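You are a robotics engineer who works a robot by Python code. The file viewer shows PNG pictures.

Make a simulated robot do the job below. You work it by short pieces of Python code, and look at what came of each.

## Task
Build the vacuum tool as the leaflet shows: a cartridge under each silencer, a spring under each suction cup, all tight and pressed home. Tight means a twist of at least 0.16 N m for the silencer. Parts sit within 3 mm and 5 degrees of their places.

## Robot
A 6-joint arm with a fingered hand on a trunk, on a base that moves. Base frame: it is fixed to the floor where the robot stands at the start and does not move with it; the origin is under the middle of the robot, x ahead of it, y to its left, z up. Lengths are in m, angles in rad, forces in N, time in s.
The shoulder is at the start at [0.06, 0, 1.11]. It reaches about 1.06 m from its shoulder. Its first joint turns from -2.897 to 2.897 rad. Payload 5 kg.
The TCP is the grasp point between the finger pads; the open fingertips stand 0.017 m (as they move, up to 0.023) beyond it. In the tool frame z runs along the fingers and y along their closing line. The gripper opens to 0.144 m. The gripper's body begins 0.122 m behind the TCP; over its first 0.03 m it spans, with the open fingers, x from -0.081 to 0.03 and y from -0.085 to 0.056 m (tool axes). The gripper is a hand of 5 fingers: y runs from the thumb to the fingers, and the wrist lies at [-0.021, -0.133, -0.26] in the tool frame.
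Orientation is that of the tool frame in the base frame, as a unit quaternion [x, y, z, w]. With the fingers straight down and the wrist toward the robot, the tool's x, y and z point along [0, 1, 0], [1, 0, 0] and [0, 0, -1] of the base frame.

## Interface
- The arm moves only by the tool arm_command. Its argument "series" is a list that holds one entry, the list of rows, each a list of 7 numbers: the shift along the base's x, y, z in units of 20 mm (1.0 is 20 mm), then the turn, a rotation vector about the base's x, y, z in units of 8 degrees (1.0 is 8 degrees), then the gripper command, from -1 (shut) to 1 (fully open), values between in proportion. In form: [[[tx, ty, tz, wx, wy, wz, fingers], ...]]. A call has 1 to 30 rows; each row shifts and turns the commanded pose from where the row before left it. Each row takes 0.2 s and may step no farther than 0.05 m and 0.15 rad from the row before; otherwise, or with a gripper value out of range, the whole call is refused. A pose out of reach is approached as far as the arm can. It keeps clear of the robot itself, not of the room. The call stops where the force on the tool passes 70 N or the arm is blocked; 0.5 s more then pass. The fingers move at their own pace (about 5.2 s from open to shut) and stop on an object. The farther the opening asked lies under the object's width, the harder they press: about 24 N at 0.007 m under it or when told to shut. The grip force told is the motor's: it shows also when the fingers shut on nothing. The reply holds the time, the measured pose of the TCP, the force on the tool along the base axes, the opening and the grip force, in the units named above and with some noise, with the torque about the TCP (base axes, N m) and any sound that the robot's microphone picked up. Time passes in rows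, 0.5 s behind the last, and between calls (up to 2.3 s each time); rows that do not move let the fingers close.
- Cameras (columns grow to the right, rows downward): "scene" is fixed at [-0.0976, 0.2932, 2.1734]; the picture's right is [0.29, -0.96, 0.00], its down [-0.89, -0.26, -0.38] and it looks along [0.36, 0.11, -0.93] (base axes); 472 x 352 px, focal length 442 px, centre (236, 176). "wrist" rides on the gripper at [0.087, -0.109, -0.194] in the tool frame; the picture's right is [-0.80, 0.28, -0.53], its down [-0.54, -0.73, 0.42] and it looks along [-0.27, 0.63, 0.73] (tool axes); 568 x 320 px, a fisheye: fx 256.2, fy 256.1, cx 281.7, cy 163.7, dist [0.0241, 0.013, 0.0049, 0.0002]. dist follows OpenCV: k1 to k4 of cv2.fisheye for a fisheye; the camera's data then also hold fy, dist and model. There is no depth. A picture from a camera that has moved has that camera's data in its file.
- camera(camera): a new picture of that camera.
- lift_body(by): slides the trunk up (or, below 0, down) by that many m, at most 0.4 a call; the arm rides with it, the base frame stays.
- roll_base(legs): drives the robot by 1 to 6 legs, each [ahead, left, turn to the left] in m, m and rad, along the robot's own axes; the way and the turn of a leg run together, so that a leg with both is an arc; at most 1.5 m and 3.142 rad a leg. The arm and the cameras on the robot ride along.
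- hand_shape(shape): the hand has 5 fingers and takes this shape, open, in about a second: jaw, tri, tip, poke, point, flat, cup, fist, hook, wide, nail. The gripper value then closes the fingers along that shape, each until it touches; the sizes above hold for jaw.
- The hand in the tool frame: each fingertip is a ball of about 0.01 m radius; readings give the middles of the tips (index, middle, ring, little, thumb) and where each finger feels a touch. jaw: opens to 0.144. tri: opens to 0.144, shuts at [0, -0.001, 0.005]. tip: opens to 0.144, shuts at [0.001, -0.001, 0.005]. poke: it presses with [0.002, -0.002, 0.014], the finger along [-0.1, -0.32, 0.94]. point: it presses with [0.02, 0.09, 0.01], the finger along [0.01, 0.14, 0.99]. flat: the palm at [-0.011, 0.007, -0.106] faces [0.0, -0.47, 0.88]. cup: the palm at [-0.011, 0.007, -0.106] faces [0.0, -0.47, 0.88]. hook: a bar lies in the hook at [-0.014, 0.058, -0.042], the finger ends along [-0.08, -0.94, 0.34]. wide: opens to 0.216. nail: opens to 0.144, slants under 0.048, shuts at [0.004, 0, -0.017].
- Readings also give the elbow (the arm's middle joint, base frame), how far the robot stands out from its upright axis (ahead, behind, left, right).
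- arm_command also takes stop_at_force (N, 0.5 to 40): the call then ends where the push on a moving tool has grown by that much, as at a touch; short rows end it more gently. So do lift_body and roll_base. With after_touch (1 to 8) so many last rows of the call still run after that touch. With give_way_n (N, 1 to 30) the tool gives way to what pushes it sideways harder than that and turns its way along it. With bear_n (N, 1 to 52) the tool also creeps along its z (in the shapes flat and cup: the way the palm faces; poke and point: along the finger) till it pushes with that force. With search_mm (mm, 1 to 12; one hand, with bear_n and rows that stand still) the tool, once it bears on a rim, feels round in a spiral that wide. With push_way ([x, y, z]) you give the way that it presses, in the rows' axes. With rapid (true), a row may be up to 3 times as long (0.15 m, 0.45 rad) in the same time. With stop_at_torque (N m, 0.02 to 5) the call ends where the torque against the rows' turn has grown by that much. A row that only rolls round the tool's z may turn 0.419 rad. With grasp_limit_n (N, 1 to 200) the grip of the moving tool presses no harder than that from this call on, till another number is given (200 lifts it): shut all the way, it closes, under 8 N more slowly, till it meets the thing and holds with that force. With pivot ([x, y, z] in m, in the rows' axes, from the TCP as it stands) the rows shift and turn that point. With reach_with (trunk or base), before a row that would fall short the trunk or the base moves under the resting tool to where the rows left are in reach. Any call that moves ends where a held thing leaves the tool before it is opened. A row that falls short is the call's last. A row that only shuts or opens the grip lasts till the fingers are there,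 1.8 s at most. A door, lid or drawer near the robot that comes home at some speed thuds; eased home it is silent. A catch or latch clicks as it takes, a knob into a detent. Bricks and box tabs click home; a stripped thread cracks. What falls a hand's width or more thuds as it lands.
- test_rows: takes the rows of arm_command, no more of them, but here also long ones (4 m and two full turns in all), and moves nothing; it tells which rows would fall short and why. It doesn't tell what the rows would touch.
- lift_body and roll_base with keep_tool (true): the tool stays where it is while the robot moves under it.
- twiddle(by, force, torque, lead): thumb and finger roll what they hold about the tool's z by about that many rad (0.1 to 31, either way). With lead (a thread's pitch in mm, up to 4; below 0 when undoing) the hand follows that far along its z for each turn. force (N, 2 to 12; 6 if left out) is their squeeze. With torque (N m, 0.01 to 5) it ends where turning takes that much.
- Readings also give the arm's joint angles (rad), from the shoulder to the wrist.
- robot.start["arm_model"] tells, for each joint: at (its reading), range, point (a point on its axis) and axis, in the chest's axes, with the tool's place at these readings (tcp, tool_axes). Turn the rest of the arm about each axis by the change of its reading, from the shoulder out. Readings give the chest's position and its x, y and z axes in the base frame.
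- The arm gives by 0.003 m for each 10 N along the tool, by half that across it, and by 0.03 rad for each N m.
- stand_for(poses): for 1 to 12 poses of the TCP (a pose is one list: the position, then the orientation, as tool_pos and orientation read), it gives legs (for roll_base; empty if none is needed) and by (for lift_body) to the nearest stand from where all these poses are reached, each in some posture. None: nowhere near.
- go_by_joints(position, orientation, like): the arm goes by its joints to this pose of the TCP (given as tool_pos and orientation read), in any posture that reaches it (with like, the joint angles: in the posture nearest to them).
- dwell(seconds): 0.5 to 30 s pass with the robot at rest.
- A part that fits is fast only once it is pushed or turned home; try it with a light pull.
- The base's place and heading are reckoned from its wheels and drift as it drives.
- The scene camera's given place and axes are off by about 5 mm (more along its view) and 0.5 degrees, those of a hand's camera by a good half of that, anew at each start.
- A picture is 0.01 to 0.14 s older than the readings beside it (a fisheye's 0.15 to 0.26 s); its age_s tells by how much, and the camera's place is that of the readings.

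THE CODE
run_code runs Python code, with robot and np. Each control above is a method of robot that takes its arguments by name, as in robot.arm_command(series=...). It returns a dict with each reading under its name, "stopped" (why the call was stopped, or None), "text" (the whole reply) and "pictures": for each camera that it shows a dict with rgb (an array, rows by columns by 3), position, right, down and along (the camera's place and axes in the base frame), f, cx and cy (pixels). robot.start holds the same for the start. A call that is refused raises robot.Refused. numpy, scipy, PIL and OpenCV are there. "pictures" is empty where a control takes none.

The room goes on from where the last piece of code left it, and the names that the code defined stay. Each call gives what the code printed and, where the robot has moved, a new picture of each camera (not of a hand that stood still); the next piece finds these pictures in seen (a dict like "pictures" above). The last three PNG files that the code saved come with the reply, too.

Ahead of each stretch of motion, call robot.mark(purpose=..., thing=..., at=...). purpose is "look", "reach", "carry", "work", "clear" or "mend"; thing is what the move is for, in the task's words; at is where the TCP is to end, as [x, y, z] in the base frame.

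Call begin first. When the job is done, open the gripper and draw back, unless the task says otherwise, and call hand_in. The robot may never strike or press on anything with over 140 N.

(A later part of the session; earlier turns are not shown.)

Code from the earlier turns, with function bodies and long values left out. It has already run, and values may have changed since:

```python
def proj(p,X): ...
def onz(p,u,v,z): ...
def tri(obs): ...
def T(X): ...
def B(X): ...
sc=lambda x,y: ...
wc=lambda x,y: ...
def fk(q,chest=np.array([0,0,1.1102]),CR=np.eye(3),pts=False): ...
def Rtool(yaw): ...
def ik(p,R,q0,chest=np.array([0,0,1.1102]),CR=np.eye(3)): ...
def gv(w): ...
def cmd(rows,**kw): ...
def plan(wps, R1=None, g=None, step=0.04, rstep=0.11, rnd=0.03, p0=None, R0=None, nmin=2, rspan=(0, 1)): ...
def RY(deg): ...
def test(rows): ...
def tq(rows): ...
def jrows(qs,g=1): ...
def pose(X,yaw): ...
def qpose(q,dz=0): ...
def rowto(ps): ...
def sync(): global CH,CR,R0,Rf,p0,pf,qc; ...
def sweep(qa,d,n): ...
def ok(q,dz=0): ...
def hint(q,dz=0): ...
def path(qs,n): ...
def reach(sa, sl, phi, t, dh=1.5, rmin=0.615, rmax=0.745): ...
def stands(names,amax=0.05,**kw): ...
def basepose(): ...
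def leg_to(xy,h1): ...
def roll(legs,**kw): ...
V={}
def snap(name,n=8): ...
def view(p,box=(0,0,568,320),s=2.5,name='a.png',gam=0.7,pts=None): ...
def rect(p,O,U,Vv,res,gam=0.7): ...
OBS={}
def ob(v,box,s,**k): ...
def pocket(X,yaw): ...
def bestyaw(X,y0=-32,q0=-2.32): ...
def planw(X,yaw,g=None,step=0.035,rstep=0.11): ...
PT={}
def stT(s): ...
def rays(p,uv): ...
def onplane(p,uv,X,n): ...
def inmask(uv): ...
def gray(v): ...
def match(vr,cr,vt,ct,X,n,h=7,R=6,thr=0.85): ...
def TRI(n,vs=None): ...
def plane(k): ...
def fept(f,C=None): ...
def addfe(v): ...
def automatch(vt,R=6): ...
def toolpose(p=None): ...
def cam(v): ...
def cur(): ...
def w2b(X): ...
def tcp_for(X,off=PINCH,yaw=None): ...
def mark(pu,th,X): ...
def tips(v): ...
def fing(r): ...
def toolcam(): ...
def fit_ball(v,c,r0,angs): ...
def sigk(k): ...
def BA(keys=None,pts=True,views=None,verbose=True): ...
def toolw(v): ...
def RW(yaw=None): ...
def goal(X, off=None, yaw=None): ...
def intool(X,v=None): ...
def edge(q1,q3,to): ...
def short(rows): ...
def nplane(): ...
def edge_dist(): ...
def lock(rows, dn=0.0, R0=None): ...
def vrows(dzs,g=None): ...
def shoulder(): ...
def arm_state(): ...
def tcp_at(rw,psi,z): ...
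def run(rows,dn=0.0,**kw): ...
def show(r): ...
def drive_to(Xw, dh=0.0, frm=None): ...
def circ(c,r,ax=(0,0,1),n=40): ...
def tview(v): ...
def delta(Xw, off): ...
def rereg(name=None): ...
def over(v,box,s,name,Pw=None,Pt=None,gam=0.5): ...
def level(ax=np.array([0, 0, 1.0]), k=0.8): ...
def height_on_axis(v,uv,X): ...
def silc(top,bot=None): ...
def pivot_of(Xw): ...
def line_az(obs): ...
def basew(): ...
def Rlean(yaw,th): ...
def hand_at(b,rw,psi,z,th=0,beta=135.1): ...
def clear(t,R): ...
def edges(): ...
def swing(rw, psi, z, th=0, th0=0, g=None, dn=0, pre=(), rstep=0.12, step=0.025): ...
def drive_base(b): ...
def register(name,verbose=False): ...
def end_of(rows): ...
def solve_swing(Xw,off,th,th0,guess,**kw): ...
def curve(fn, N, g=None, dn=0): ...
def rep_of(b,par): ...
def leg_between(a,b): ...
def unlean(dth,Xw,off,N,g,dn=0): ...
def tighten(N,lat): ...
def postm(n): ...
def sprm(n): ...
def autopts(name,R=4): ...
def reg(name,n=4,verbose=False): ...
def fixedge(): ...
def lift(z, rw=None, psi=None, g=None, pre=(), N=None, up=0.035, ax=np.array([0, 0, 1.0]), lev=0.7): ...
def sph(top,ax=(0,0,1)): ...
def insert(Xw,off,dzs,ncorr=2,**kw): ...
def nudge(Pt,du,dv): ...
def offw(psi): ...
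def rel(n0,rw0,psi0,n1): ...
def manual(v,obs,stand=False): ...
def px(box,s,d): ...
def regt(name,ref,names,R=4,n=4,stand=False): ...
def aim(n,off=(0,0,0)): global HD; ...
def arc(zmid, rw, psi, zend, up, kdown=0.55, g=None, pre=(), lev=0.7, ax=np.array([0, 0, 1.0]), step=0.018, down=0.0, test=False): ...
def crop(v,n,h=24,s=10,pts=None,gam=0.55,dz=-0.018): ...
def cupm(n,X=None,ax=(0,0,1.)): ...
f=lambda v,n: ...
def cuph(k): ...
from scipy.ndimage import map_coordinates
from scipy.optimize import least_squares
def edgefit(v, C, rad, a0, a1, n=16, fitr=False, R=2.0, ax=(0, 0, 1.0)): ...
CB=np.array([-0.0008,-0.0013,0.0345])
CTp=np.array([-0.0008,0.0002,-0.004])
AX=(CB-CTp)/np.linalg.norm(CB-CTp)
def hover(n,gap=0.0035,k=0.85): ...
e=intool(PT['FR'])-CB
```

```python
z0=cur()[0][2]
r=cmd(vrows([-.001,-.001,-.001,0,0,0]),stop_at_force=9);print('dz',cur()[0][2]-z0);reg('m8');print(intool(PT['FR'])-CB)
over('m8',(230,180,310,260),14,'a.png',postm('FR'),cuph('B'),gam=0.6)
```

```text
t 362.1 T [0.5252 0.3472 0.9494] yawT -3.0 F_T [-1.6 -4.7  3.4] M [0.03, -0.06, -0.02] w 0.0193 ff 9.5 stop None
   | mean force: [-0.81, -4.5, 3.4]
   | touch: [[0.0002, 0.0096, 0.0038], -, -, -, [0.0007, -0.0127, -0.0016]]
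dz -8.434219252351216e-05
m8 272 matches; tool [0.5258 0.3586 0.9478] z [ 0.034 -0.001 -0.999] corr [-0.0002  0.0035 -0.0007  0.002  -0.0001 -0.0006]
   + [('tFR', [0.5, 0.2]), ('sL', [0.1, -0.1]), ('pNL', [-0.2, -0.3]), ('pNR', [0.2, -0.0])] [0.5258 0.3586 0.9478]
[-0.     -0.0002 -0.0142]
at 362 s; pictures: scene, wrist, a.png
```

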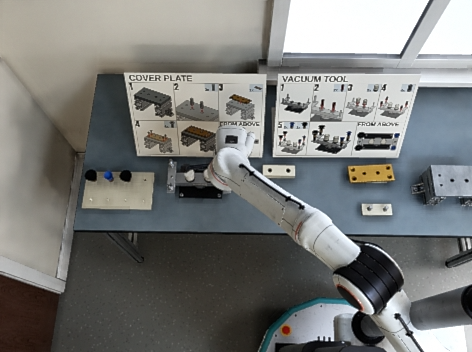

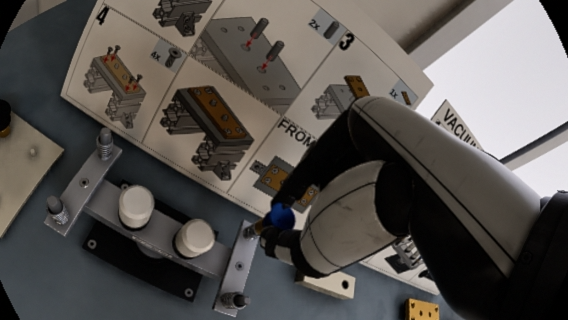

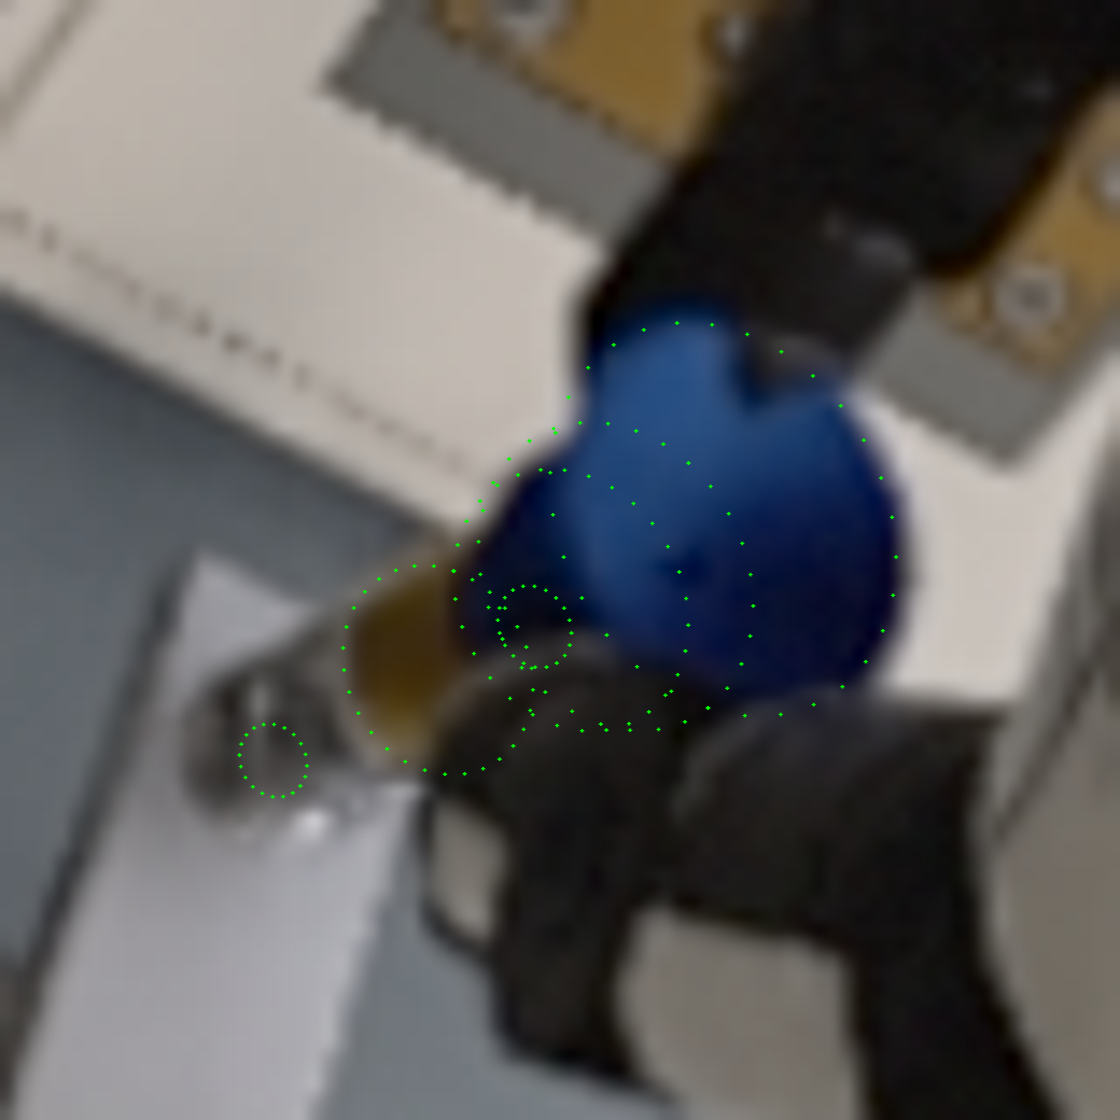

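```python
r=cmd(vrows([.002,.0015,.001,0,0,0]));reg('m9');print(intool(PT['FR'])-CB)
over('m9',(230,180,310,260),14,'a.png',postm('FR'),cuph('B'),gam=0.6)
```

```text
t 363.4 T [0.524  0.346  0.9503] yawT -3.0 F_T [ 0.1 -3.4 -2.3] M [0.0, -0.04, 0.04] w 0.019 ff 9.5 stop None
   | mean force: [0.54, -3.04, -2.7]
   | touch: [[-0.0006, 0.0105, 0.0028], -, -, -, [0.0008, -0.0133, -0.0025]]
m9 272 matches; tool [0.5258 0.3583 0.9485] z [ 0.031 -0.003 -1.   ] corr [-0.0009  0.0016 -0.0007  0.0011  0.     -0.0024]
   + [('tFR', [0.4, 0.2]), ('sL', [-0.1, -0.4]), ('pNL', [-0.2, -0.2]), ('pNR', [0.2, 0.1])] [0.5258 0.3583 0.9485]
[ 0.0003 -0.0002 -0.0135]
at 363 s; pictures: scene, wrist, a.png
```

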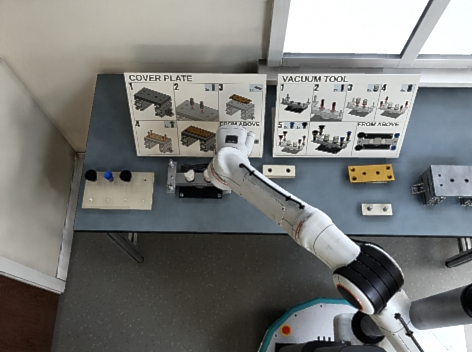

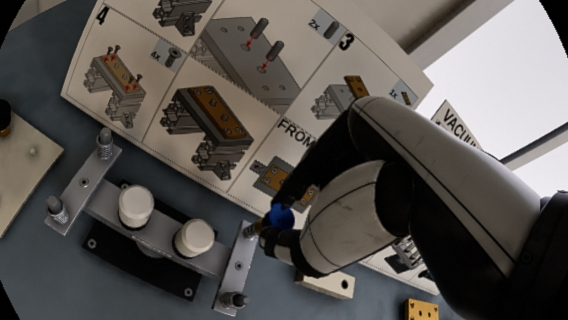

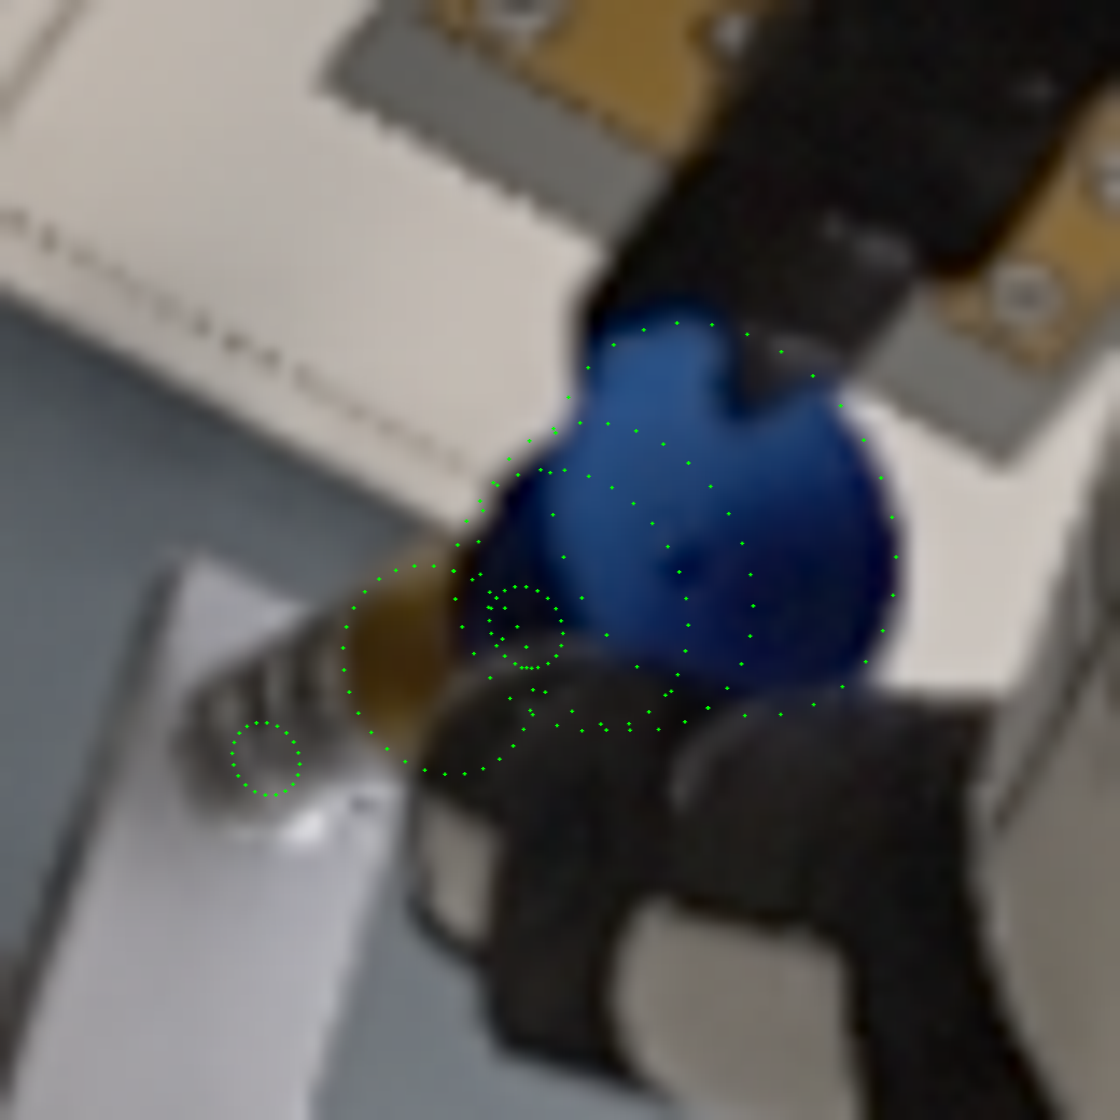

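```python
mark('clear','suction cup',cur()[0]+[0,0,0.035])
r=cmd(vrows([0],gv(0.045)),grasp_limit_n=20);fing(r)
r=lift(0.983,0.70,-48,up=0.028,lev=0.95);reg('n0');view(cam('n0'),(200,190,300,320),9,'a.png',0.6)
mark('reach','suction cup',w2b(PT['B1']+[0,0,-0.004]))
r=drive_to(PT['B1']+[0.003,-0.007,0]);fing(r);regt('n1','i1',['K1','B1','tNL'],R=6,stand=True);print(intool(PT['B1']))
over('n1',(170,170,290,290),9,'b.png',cupm('B1')+cupm('K1'),None,gam=0.6)
```

```text
t 365.1 T [0.5247 0.3465 0.9511] yawT -2.9 F_T [-0.1  0.9  0.6] M [0.01, 0.01, -0.05] w 0.0468 ff 0.1 stop None
   | mean force: [0.09, -0.74, -0.92]
   idx [-0.0002, 0.0336, 0.0056] thumb [0.0004, -0.0344, 0.0045] mid [-0.0124, -0.0043, -0.0688] ring [-0.0353, -0.0099, -0.0786]
edges [0.0011 0.0022]
t 366.4 T [0.5223 0.3494 0.9838] yawT -3.9 F_T [-0.4  0.1 -0.3] M [0.0, 0.03, 0.0] w 0.0469 ff 0.0 stop None
   idx [-0.0002, 0.0336, 0.0056] thumb [0.0004, -0.0344, 0.0045] q [-2.365, 0.892, 0.0, 1.07, -0.913, 0.963, 0.946]
n0 273 matches; tool [0.5233 0.3614 0.9822] z [ 0.007 -0.002 -1.   ] corr [-0.0006  0.0028 -0.0024  0.0004 -0.0054  0.0009]
   + [('tFR', [0.5, 0.4]), ('tNR', [0.9, 0.5]), ('sL', [-0.1, -0.0]), ('pNL', [-0.2, -0.3]), ('pNR', [0.3, -0.0])] [0.5233 0.3615 0.9822]
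t 369.1 T [0.4954 0.7247 0.9831] yawT -4.1 F_T [ 0.2  0.3 -0.7] M [0.01, 0.01, 0.04] w 0.0469 ff 0.0 stop None
base T [-0.1427  0.2906] -91.73 q [-2.365, 0.894, 0.0, 1.068, -0.911, 0.963, 0.944]
   idx [-0.0002, 0.0336, 0.0056] thumb [0.0004, -0.0344, 0.0045] mid [-0.0134, -0.0046, -0.0675] ring [-0.0348, -0.011, -0.0785]
stand 17 [0.0008 0.0088 0.008 ] 0
n1 0 matches; tool [0.4951 0.7334 0.9821] z [ 0.003 -0.006 -1.   ] corr [0. 0. 0. 0. 0. 0.]
   + [('tNL', [3.7, 0.3])] [0.4949 0.7345 0.9818]
{'B1': [0.1, -0.1], 'tNL': [-0.1, 0.1]} [0.4932 0.7388 0.9816] [ 0.003  -0.0055 -1.    ] [-0.      0.     -0.0004  0.0001  0.0001  0.    ]
[ 0.0048 -0.0024  0.1184]
at 369 s; pictures: scene, wrist, a.png, b.png
```

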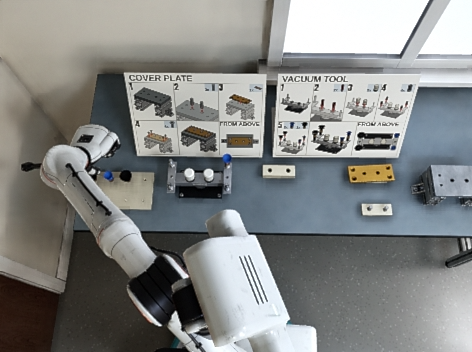

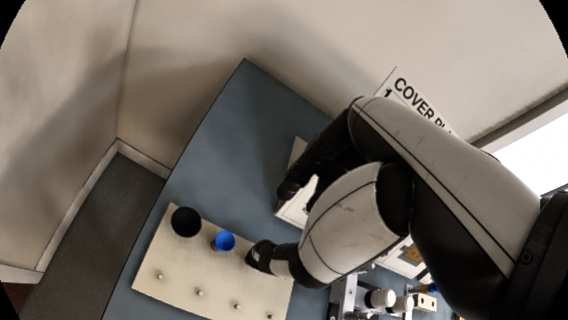

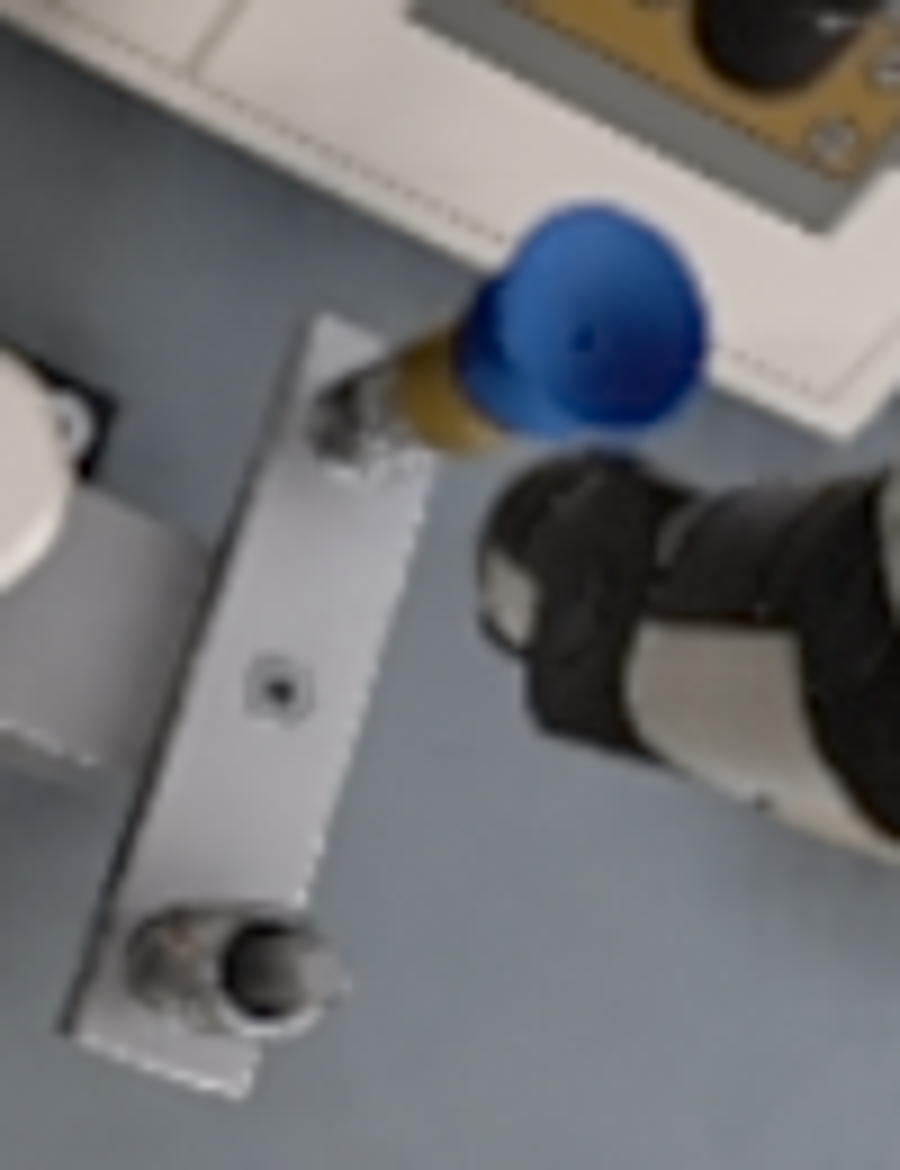

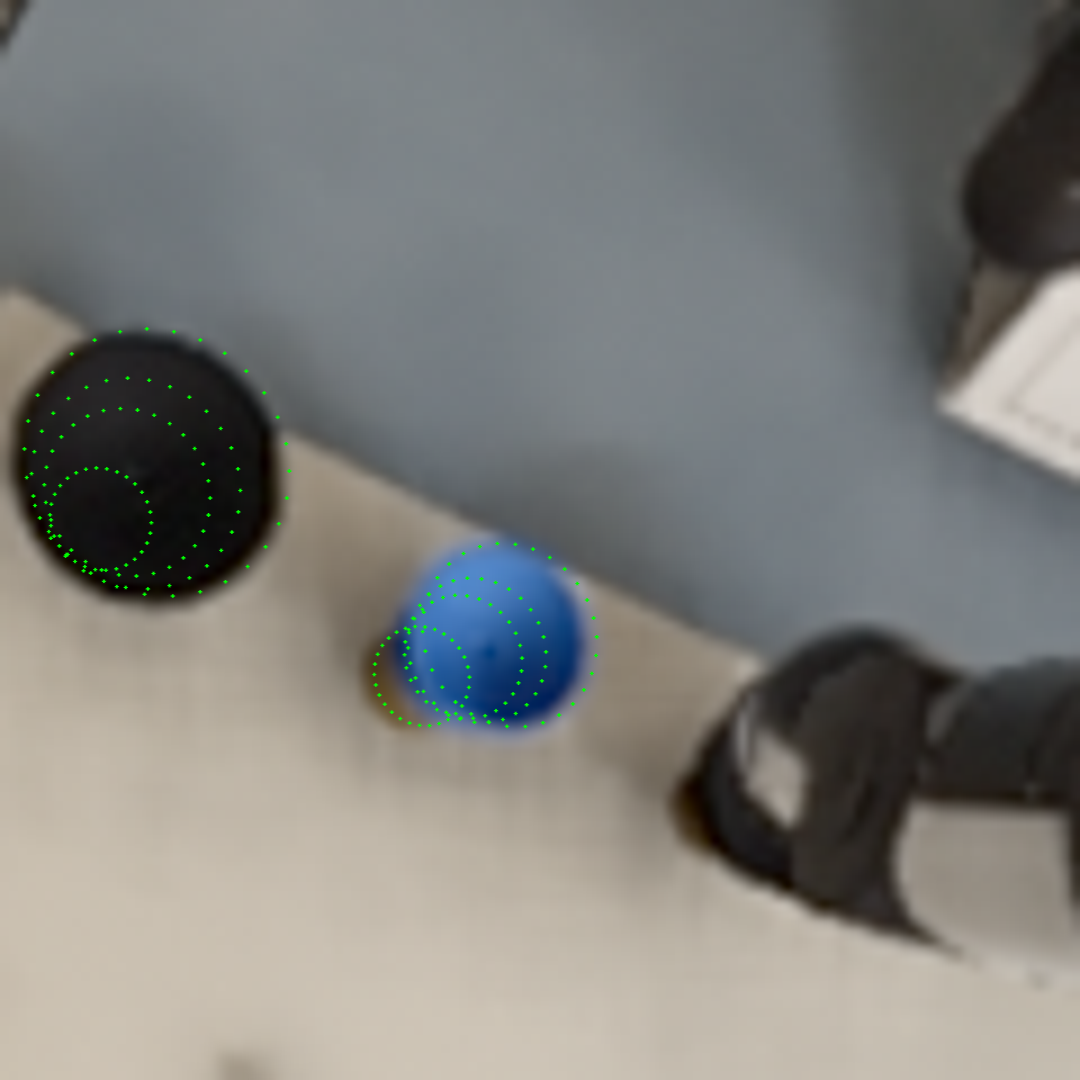

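```python
OBS.pop(('n1','tNL'),None);manual('n1',px((170,170),9,dict(B1=(494,638),K1=(147,468))),True)
GC=np.array([0.0003,-0.0005,-0.004])
X=cur()[0]+delta(PT['B1'],GC)
r=run(plan([X],level(k=0.7),None,step=0.02),fixedge())
reg('n2');print(intool(PT['B1']));zt=intool(PT['B1'])[2]
print(edgefit('n2',[0,0,zt+0.0385],0.0089,75,235),edgefit('n2',[0,0,zt],0.0133,240,440))
over('n2',(230,180,310,260),14,'b.png',cupm('B1'),None,gam=0.6)
```

```text
{'B1': [-0.4, -0.1], 'K1': [0.3, 0.1]} [0.4943 0.7374 0.9825] [ 0.0033 -0.0059 -1.    ] [-0.      0.      0.0004 -0.0003 -0.0002 -0.    ]
edges [0.0011 0.0022]
t 371.3 T [0.4942 0.7303 0.8606] yawT -2.1 F_T [-0.2 -0.  -0.3] M [0.01, 0.03, 0.02] w 0.0469 ff 0.0 stop None
   idx [-0.0002, 0.0336, 0.0056] thumb [0.0004, -0.0344, 0.0045] q [-2.365, 1.061, 0.0, 1.084, -0.969, 0.77, 1.141]
n2 28 matches; tool [0.4908 0.7442 0.858 ] z [-0.005  0.002 -1.   ] corr [ 0.0007 -0.0004 -0.0008  0.0007  0.0021  0.0036]
   + [('tNL', [-0.9, 0.1])] [0.4912 0.7438 0.8578]
[-0.0007  0.0003 -0.0053]
(array([-0.0009,  0.0001,  0.0332]), 0.0089, np.float64(0.27), 16) (array([-0.0006,  0.0003, -0.0053]), 0.0133, np.float64(0.3), 15)
at 371 s; pictures: scene, wrist, b.png
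```

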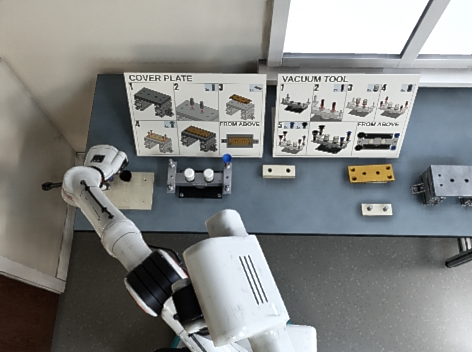

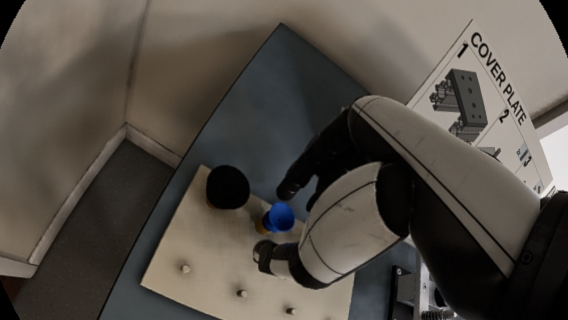

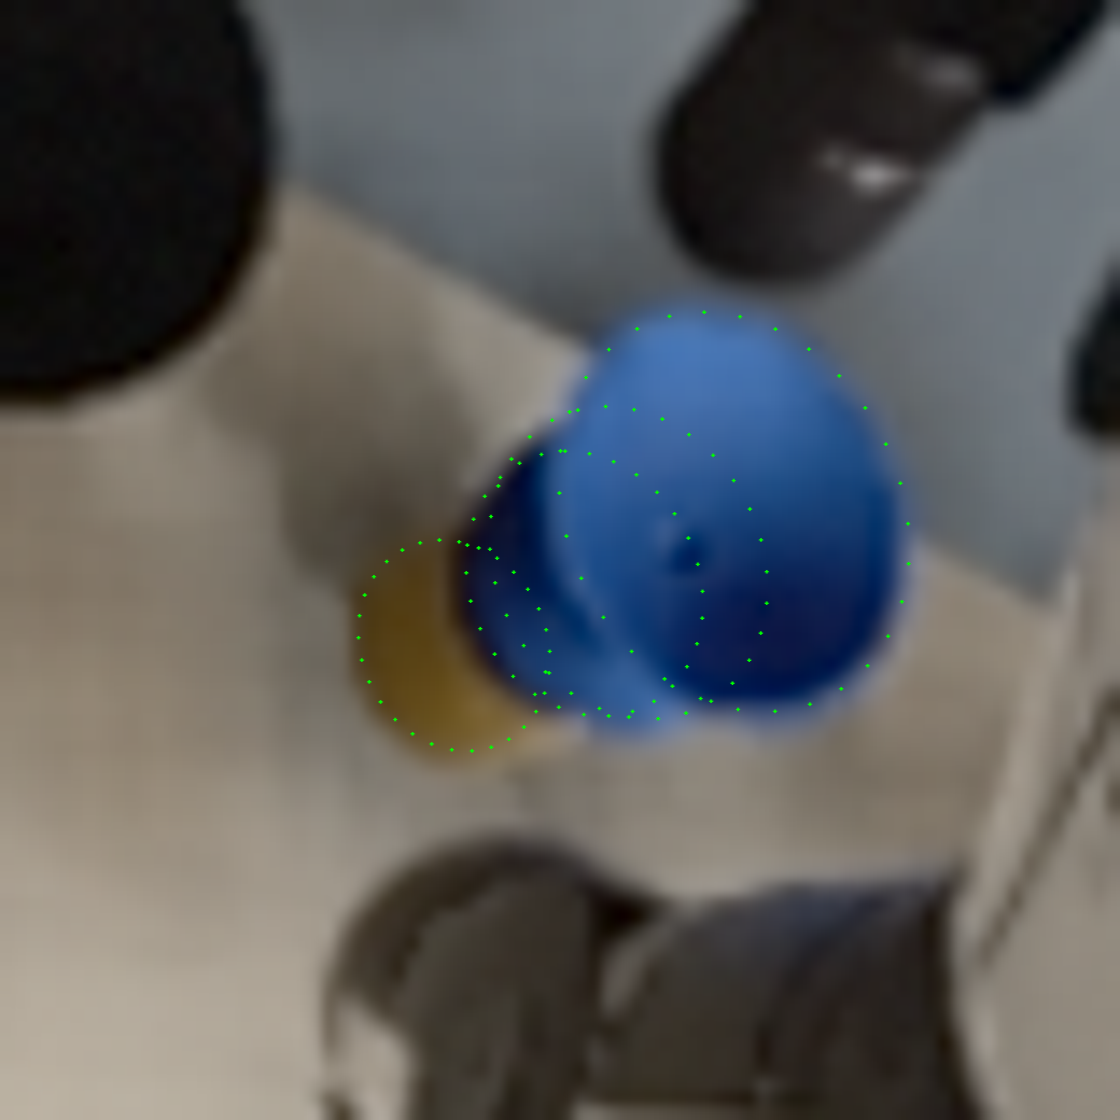

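```python
def grab(Xw,off,w,lim=9):
    d=delta(Xw,off)*0.9;rows=[list(d/.02)+[0,0,0,gv(w)]]+vrows([0]*5,gv(w))
    r=run(rows,0.0,grasp_limit_n=lim);fing(r);return r
r=grab(PT['B1'],np.array([0.0002,0.0,-0.004]),0.012)
reg('n3');zt=intool(PT['B1'])[2];print(intool(PT['B1']))
print(edgefit('n3',[0,0,zt+0.0385],0.0089,135,235),edgefit('n3',[0,0,zt],0.0133,335,400))
over('n3',(230,180,310,260),14,'a.png',cupm('B1'),None,gam=0.6)
if r['finger_force']>6 and abs(r['fingertips'][0][0])<0.003:
    mark('carry','suction cup',w2b(PT['NR']+[0,0,0.021]))
    r=lift(0.982,0.70,-48,pre=[0.003,0.005],up=0.05)
    r=drive_to(PT['NR']+[-0.001,0.006,0]);reg('n4',8);print(intool(PT['NR']))
    CB=edgefit('n4',[0,-0.001,zt+0.0385],0.0087,135,235);CTp=edgefit('n4',[0,0,zt],0.0134,335,400);print(CB,CTp);CB=CB[0];CTp=CTp[0]
    over('n4',(230,180,310,260),14,'b.png',postm('NR'),cuph('B'),gam=0.6)
```

```text
t 373.0 T [0.4945 0.7294 0.8611] yawT -2.1 F_T [ 1.   0.1 -0.8] M [-0.02, -0.05, -0.01] w 0.0184 ff 9.2 stop None
   | mean force: [0.56, 0.04, 0.19]
   | touch: [[0.0011, 0.0111, 0.0025], -, -, -, [0.0014, -0.0139, -0.004]]
   idx [0.0005, 0.017, 0.0048] thumb [0.0003, -0.0198, 0.0038] q [-2.363, 1.058, 0.0, 1.087, -0.972, 0.768, 1.143]
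   idx [0.0005, 0.017, 0.0048] thumb [0.0003, -0.0198, 0.0038] mid [-0.0122, -0.0046, -0.0778] ring [-0.0344, -0.0105, -0.0884]
n3 28 matches; tool [0.4922 0.7432 0.8592] z [-0.002  0.002 -1.   ] corr [ 0.0003  0.0004 -0.0001 -0.0002  0.0008  0.0031]
   + [('tNL', [-0.1, -0.8])] [0.4919 0.7431 0.8593]
[-0.     -0.0004 -0.0039]
(array([-0.0008, -0.0013,  0.0346]), 0.0089, np.float64(0.31), 16) (array([-0.0007, -0.0008, -0.0039]), 0.0133, np.float64(0.15), 16)
edges [0.0011 0.0025]
t 375.6 T [0.4959 0.7262 0.9847] yawT -4.3 F_T [ 0.7 -0.6  0.3] M [0.0, 0.01, 0.0] w 0.0187 ff 9.0 stop None
   | touch: [[0.0015, 0.011, 0.0022], -, -, -, [0.0011, -0.0131, -0.0009]]
   idx [0.0005, 0.0159, 0.0053] thumb [0.0003, -0.0198, 0.0038] q [-2.365, 0.892, 0.0, 1.068, -0.911, 0.963, 0.951]
t 378.3 T [0.4505 0.3522 0.9835] yawT -4.4 F_T [ 0.1 -0.3  0.3] M [0.0, 0.04, 0.04] w 0.0187 ff 9.2 stop None
   | touch: [[0.0007, 0.0109, 0.0016], -, -, -, [0.0004, -0.0128, -0.0015]]
base T [-0.1887 -0.0795] -91.85 q [-2.365, 0.892, 0.0, 1.07, -0.911, 0.962, 0.953]
stand 18 [-0.0014  0.0139  0.0075] 283
n4 281 matches; tool [0.4508 0.3642 0.9821] z [ 0.001  0.001 -1.   ] corr [ 0.      0.     -0.0018 -0.0007  0.0009  0.    ]
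   + [('tFR', [0.7, 0.3]), ('tNR', [0.9, 0.6]), ('pNL', [-0.4, 0.1]), ('pNR', [0.0, 0.1])] [0.4508 0.3643 0.9822]
[-0.0082 -0.0021  0.0547]
(array([-0.0009, -0.0017,  0.0346]), 0.0087, np.float64(0.14), 16) (array([-0.0003, -0.0001, -0.0039]), 0.0134, np.float64(0.17), 16)
at 378 s; pictures: scene, wrist, a.png, b.png
```

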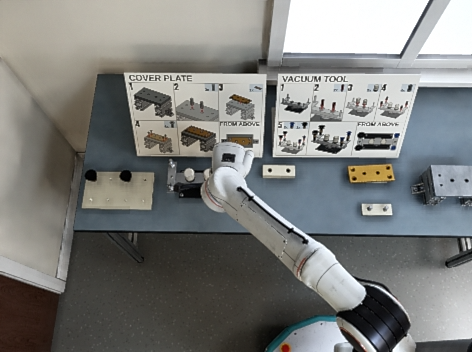

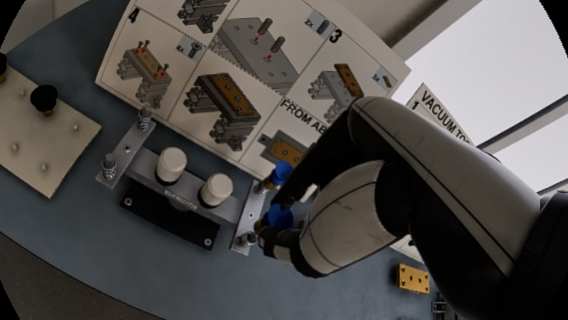

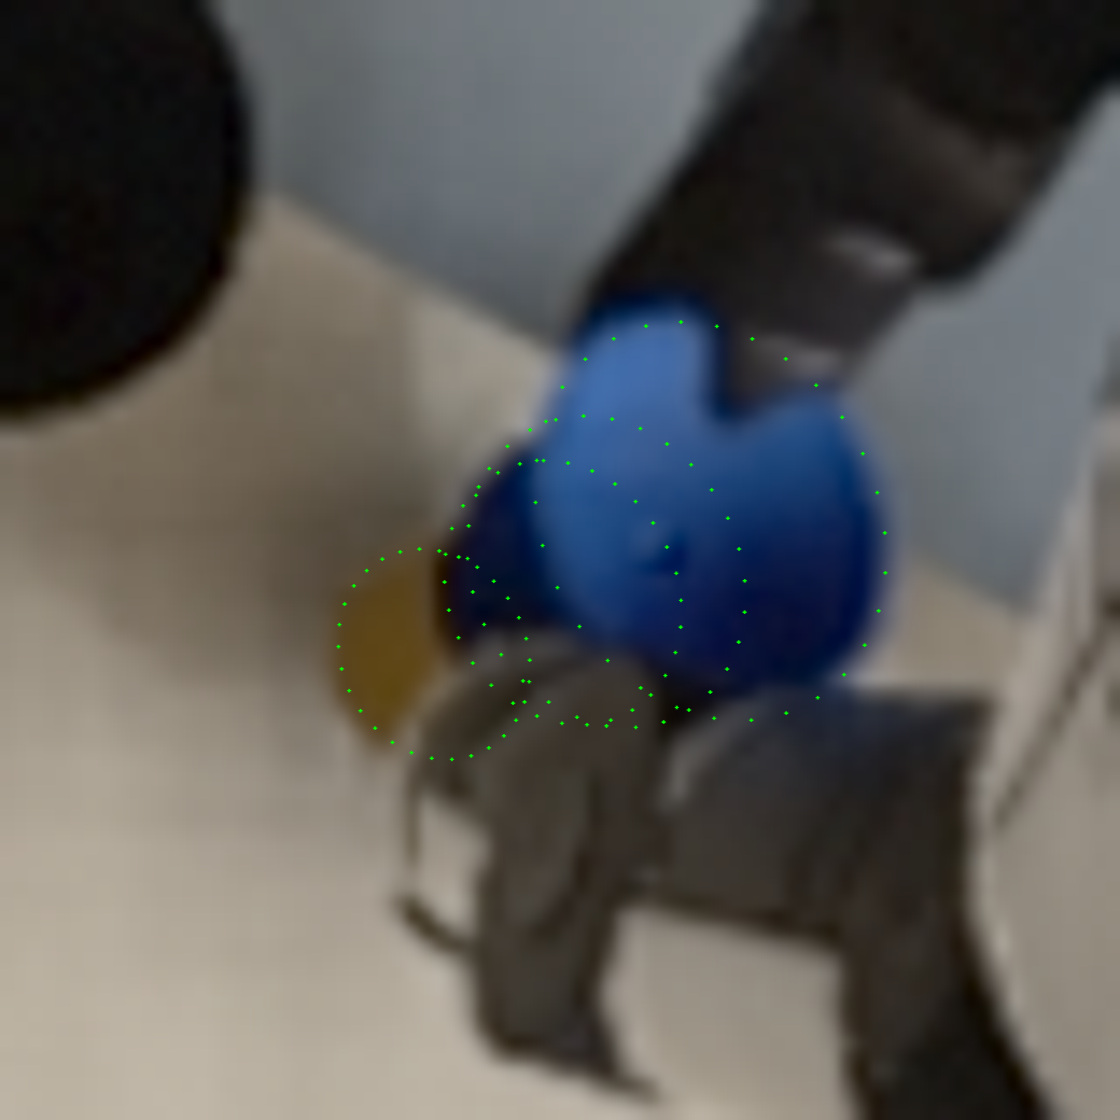

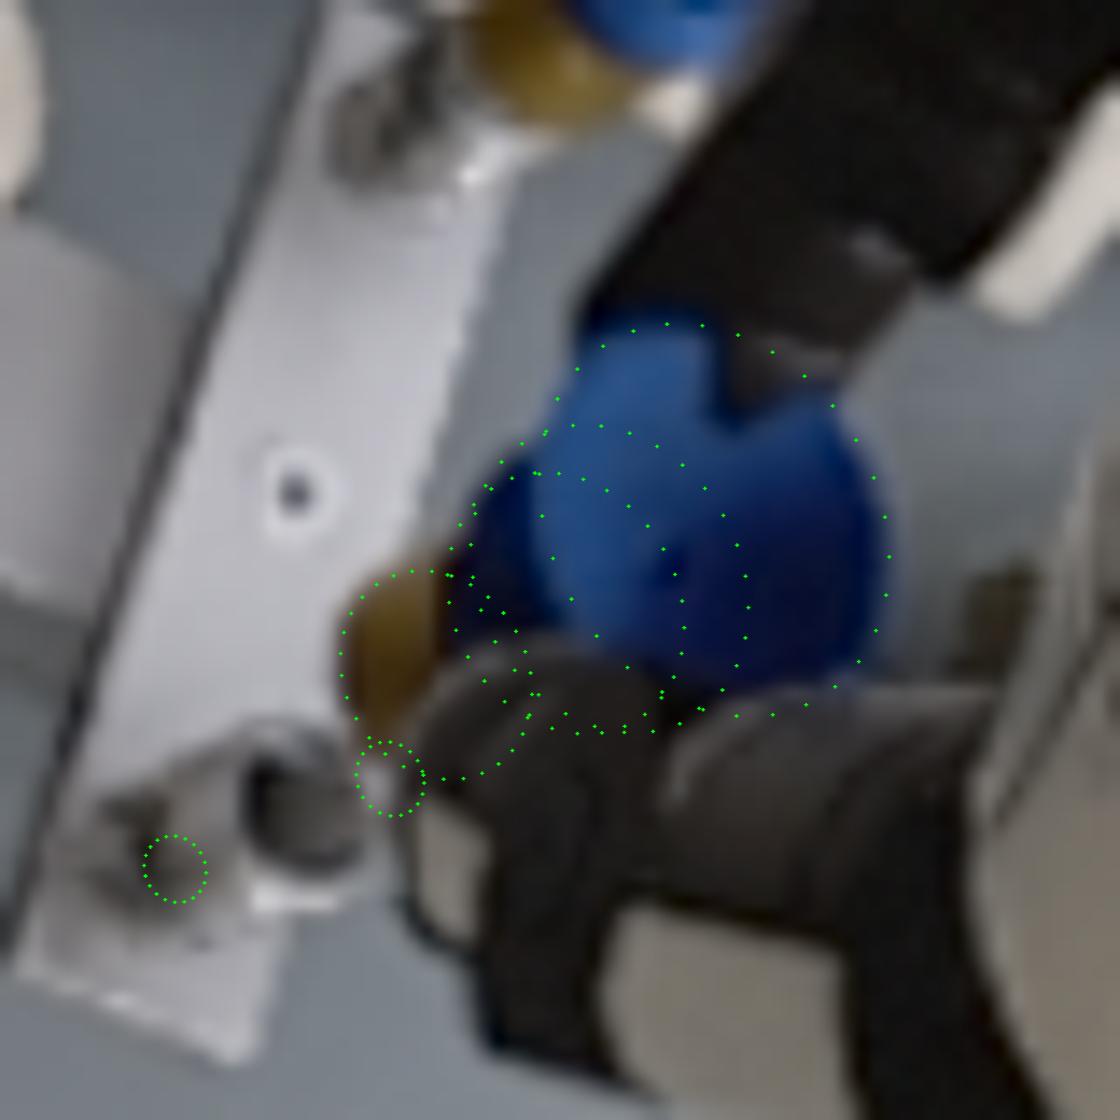

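```python
CB=np.array([-0.0008,-0.0015,0.0346]);CTp=np.array([-0.0006,-0.0004,-0.0039]);AX=(CB-CTp)/np.linalg.norm(CB-CTp)
r=hover('NR');reg('n5');e=intool(PT['NR'])-CB;print(e,toolw('n5')[1]@AX)
over('n5',(230,180,310,260),14,'a.png',postm('NR'),cuph('B'),gam=0.6)
if np.hypot(*e[:2])<0.0015:
    mark('work','suction cup',cur()[0]+[0,0,-0.017])
    r=insert(PT['NR'],CB,[.001,.001]+[.0015]*13,stop_at_force=5)
    reg('n6');e=intool(PT['NR'])-CB;print(e)
    over('n6',(230,180,310,260),14,'b.png',postm('NR'),cuph('B'),gam=0.6)
```

```text
edges [0.0019 0.0014]
t 379.7 T [0.4489 0.3426 0.9689] yawT -4.3 F_T [ 0.6 -0.9  0.4] M [0.04, 0.03, 0.01] w 0.0179 ff 9.4 stop None
   | touch: [[0.0004, 0.0106, 0.0014], -, -, -, [0.0003, -0.0125, -0.0009]]
   idx [0.0013, 0.0169, 0.0063] thumb [0.0003, -0.0198, 0.0038] q [-2.365, 0.88, 0.0, 1.14, -0.956, 0.902, 1.04]
n5 276 matches; tool [0.4483 0.3564 0.9661] z [ 0.021  0.    -1.   ] corr [ 0.0006 -0.0008 -0.0015  0.0019  0.0002 -0.0012]
   + [('tFR', [0.5, 0.2]), ('tNR', [0.9, 0.7]), ('sL', [-0.2, 0.1]), ('pNL', [-0.2, -0.2]), ('pNR', [0.0, 0.1])] [0.4483 0.3564 0.9662]
[0.0006 0.0006 0.0041] [-0.008 -0.003 -1.   ]
t 383.3 T [0.45   0.3446 0.9506] yawT -4.4 F_T [-0.3 -0.1  1.3] M [0.02, -0.05, -0.01] w 0.0175 ff 8.6 stop stopped in row 15: the force on the tool changed by as much as was asked; the commanded pose now lies on the row's line, as far along as the tool got
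   | touch: [[0.001, 0.0096, 0.0037], -, -, -, [0.0003, -0.0128, -0.0005]]
   | heard: snap
   | stopped in row 15: the force on the tool changed by as much as was asked; the commanded pose now lies on the row's line, as far along as the tool got
   idx [0.0011, 0.0152, 0.006] thumb [0.0003, -0.0198, 0.0038] q [-2.365, 0.906, 0.0, 1.14, -0.969, 0.88, 1.073]
n6 272 matches; tool [0.4499 0.3564 0.9485] z [ 0.024 -0.    -1.   ] corr [ 0.001  -0.0022 -0.0008  0.0024 -0.0013 -0.0013]
   + [('tFR', [0.6, 0.3]), ('tNR', [0.8, 0.7]), ('sL', [-0.2, 0.1]), ('pNL', [-0.3, 0.2]), ('pNR', [0.1, 0.1])] [0.4499 0.3565 0.9486]
[ 0.0005 -0.0007 -0.0136]
at 383 s; pictures: scene, wrist, a.png, b.png
```

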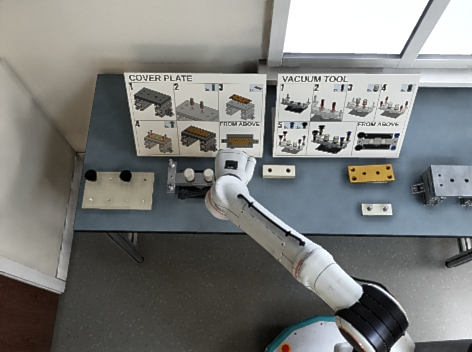

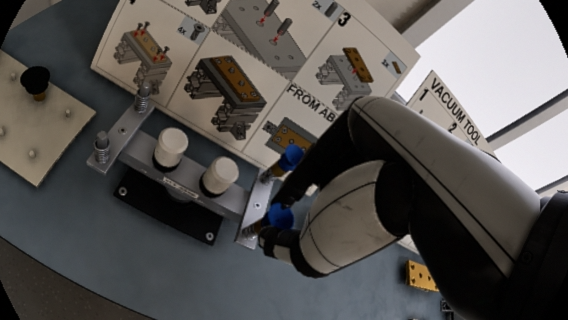

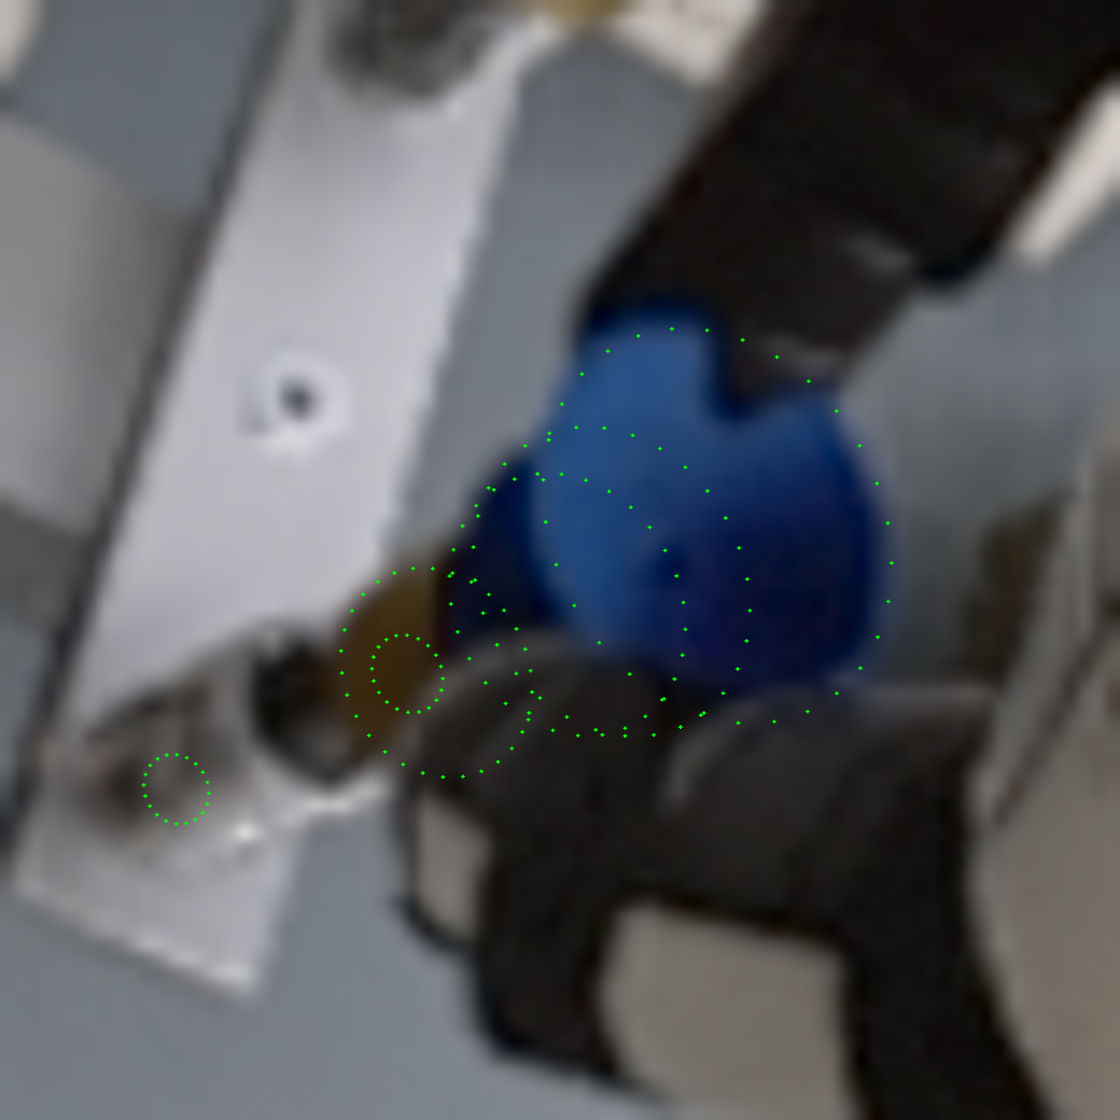

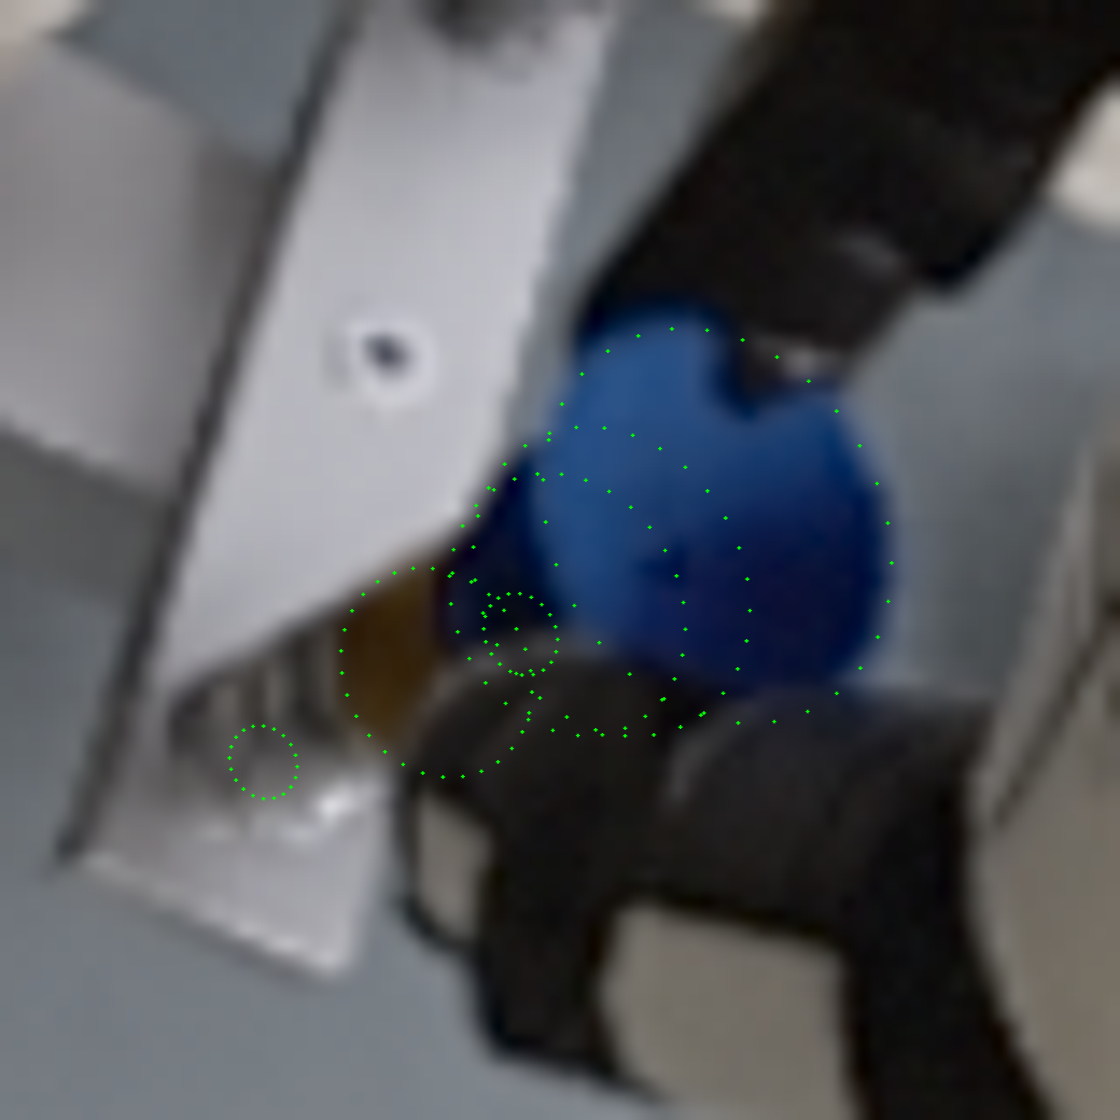

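```python
r=cmd(vrows([.002,.0015,0,0,0]));reg('n7');print(intool(PT['NR'])-CB)
over('n7',(230,180,310,260),14,'a.png',postm('NR'),cuph('B'),gam=0.6)
```

```text
t 384.3 T [0.4502 0.3448 0.9502] yawT -4.4 F_T [-0.7 -0.1 -6. ] M [0.02, -0.02, 0.04] w 0.0172 ff 8.7 stop None
   | mean force: [-0.8, -0.21, -5.53]
   | touch: [[0.0005, 0.0107, 0.002], -, -, -, [-0.0003, -0.0143, -0.004]]
n7 269 matches; tool [0.4497 0.3562 0.9495] z [ 0.022 -0.001 -1.   ] corr [ 0.0005 -0.0019 -0.0006  0.0014 -0.0008 -0.0014]
   + [('tFR', [0.6, 0.3]), ('tNR', [0.7, 0.7]), ('sL', [-0.2, 0.1]), ('pNL', [-0.4, 0.0]), ('pNR', [0.1, 0.1])] [0.4497 0.3563 0.9496]
[ 0.0007 -0.0005 -0.0126]
at 384 s; pictures: scene, wrist, a.png
```

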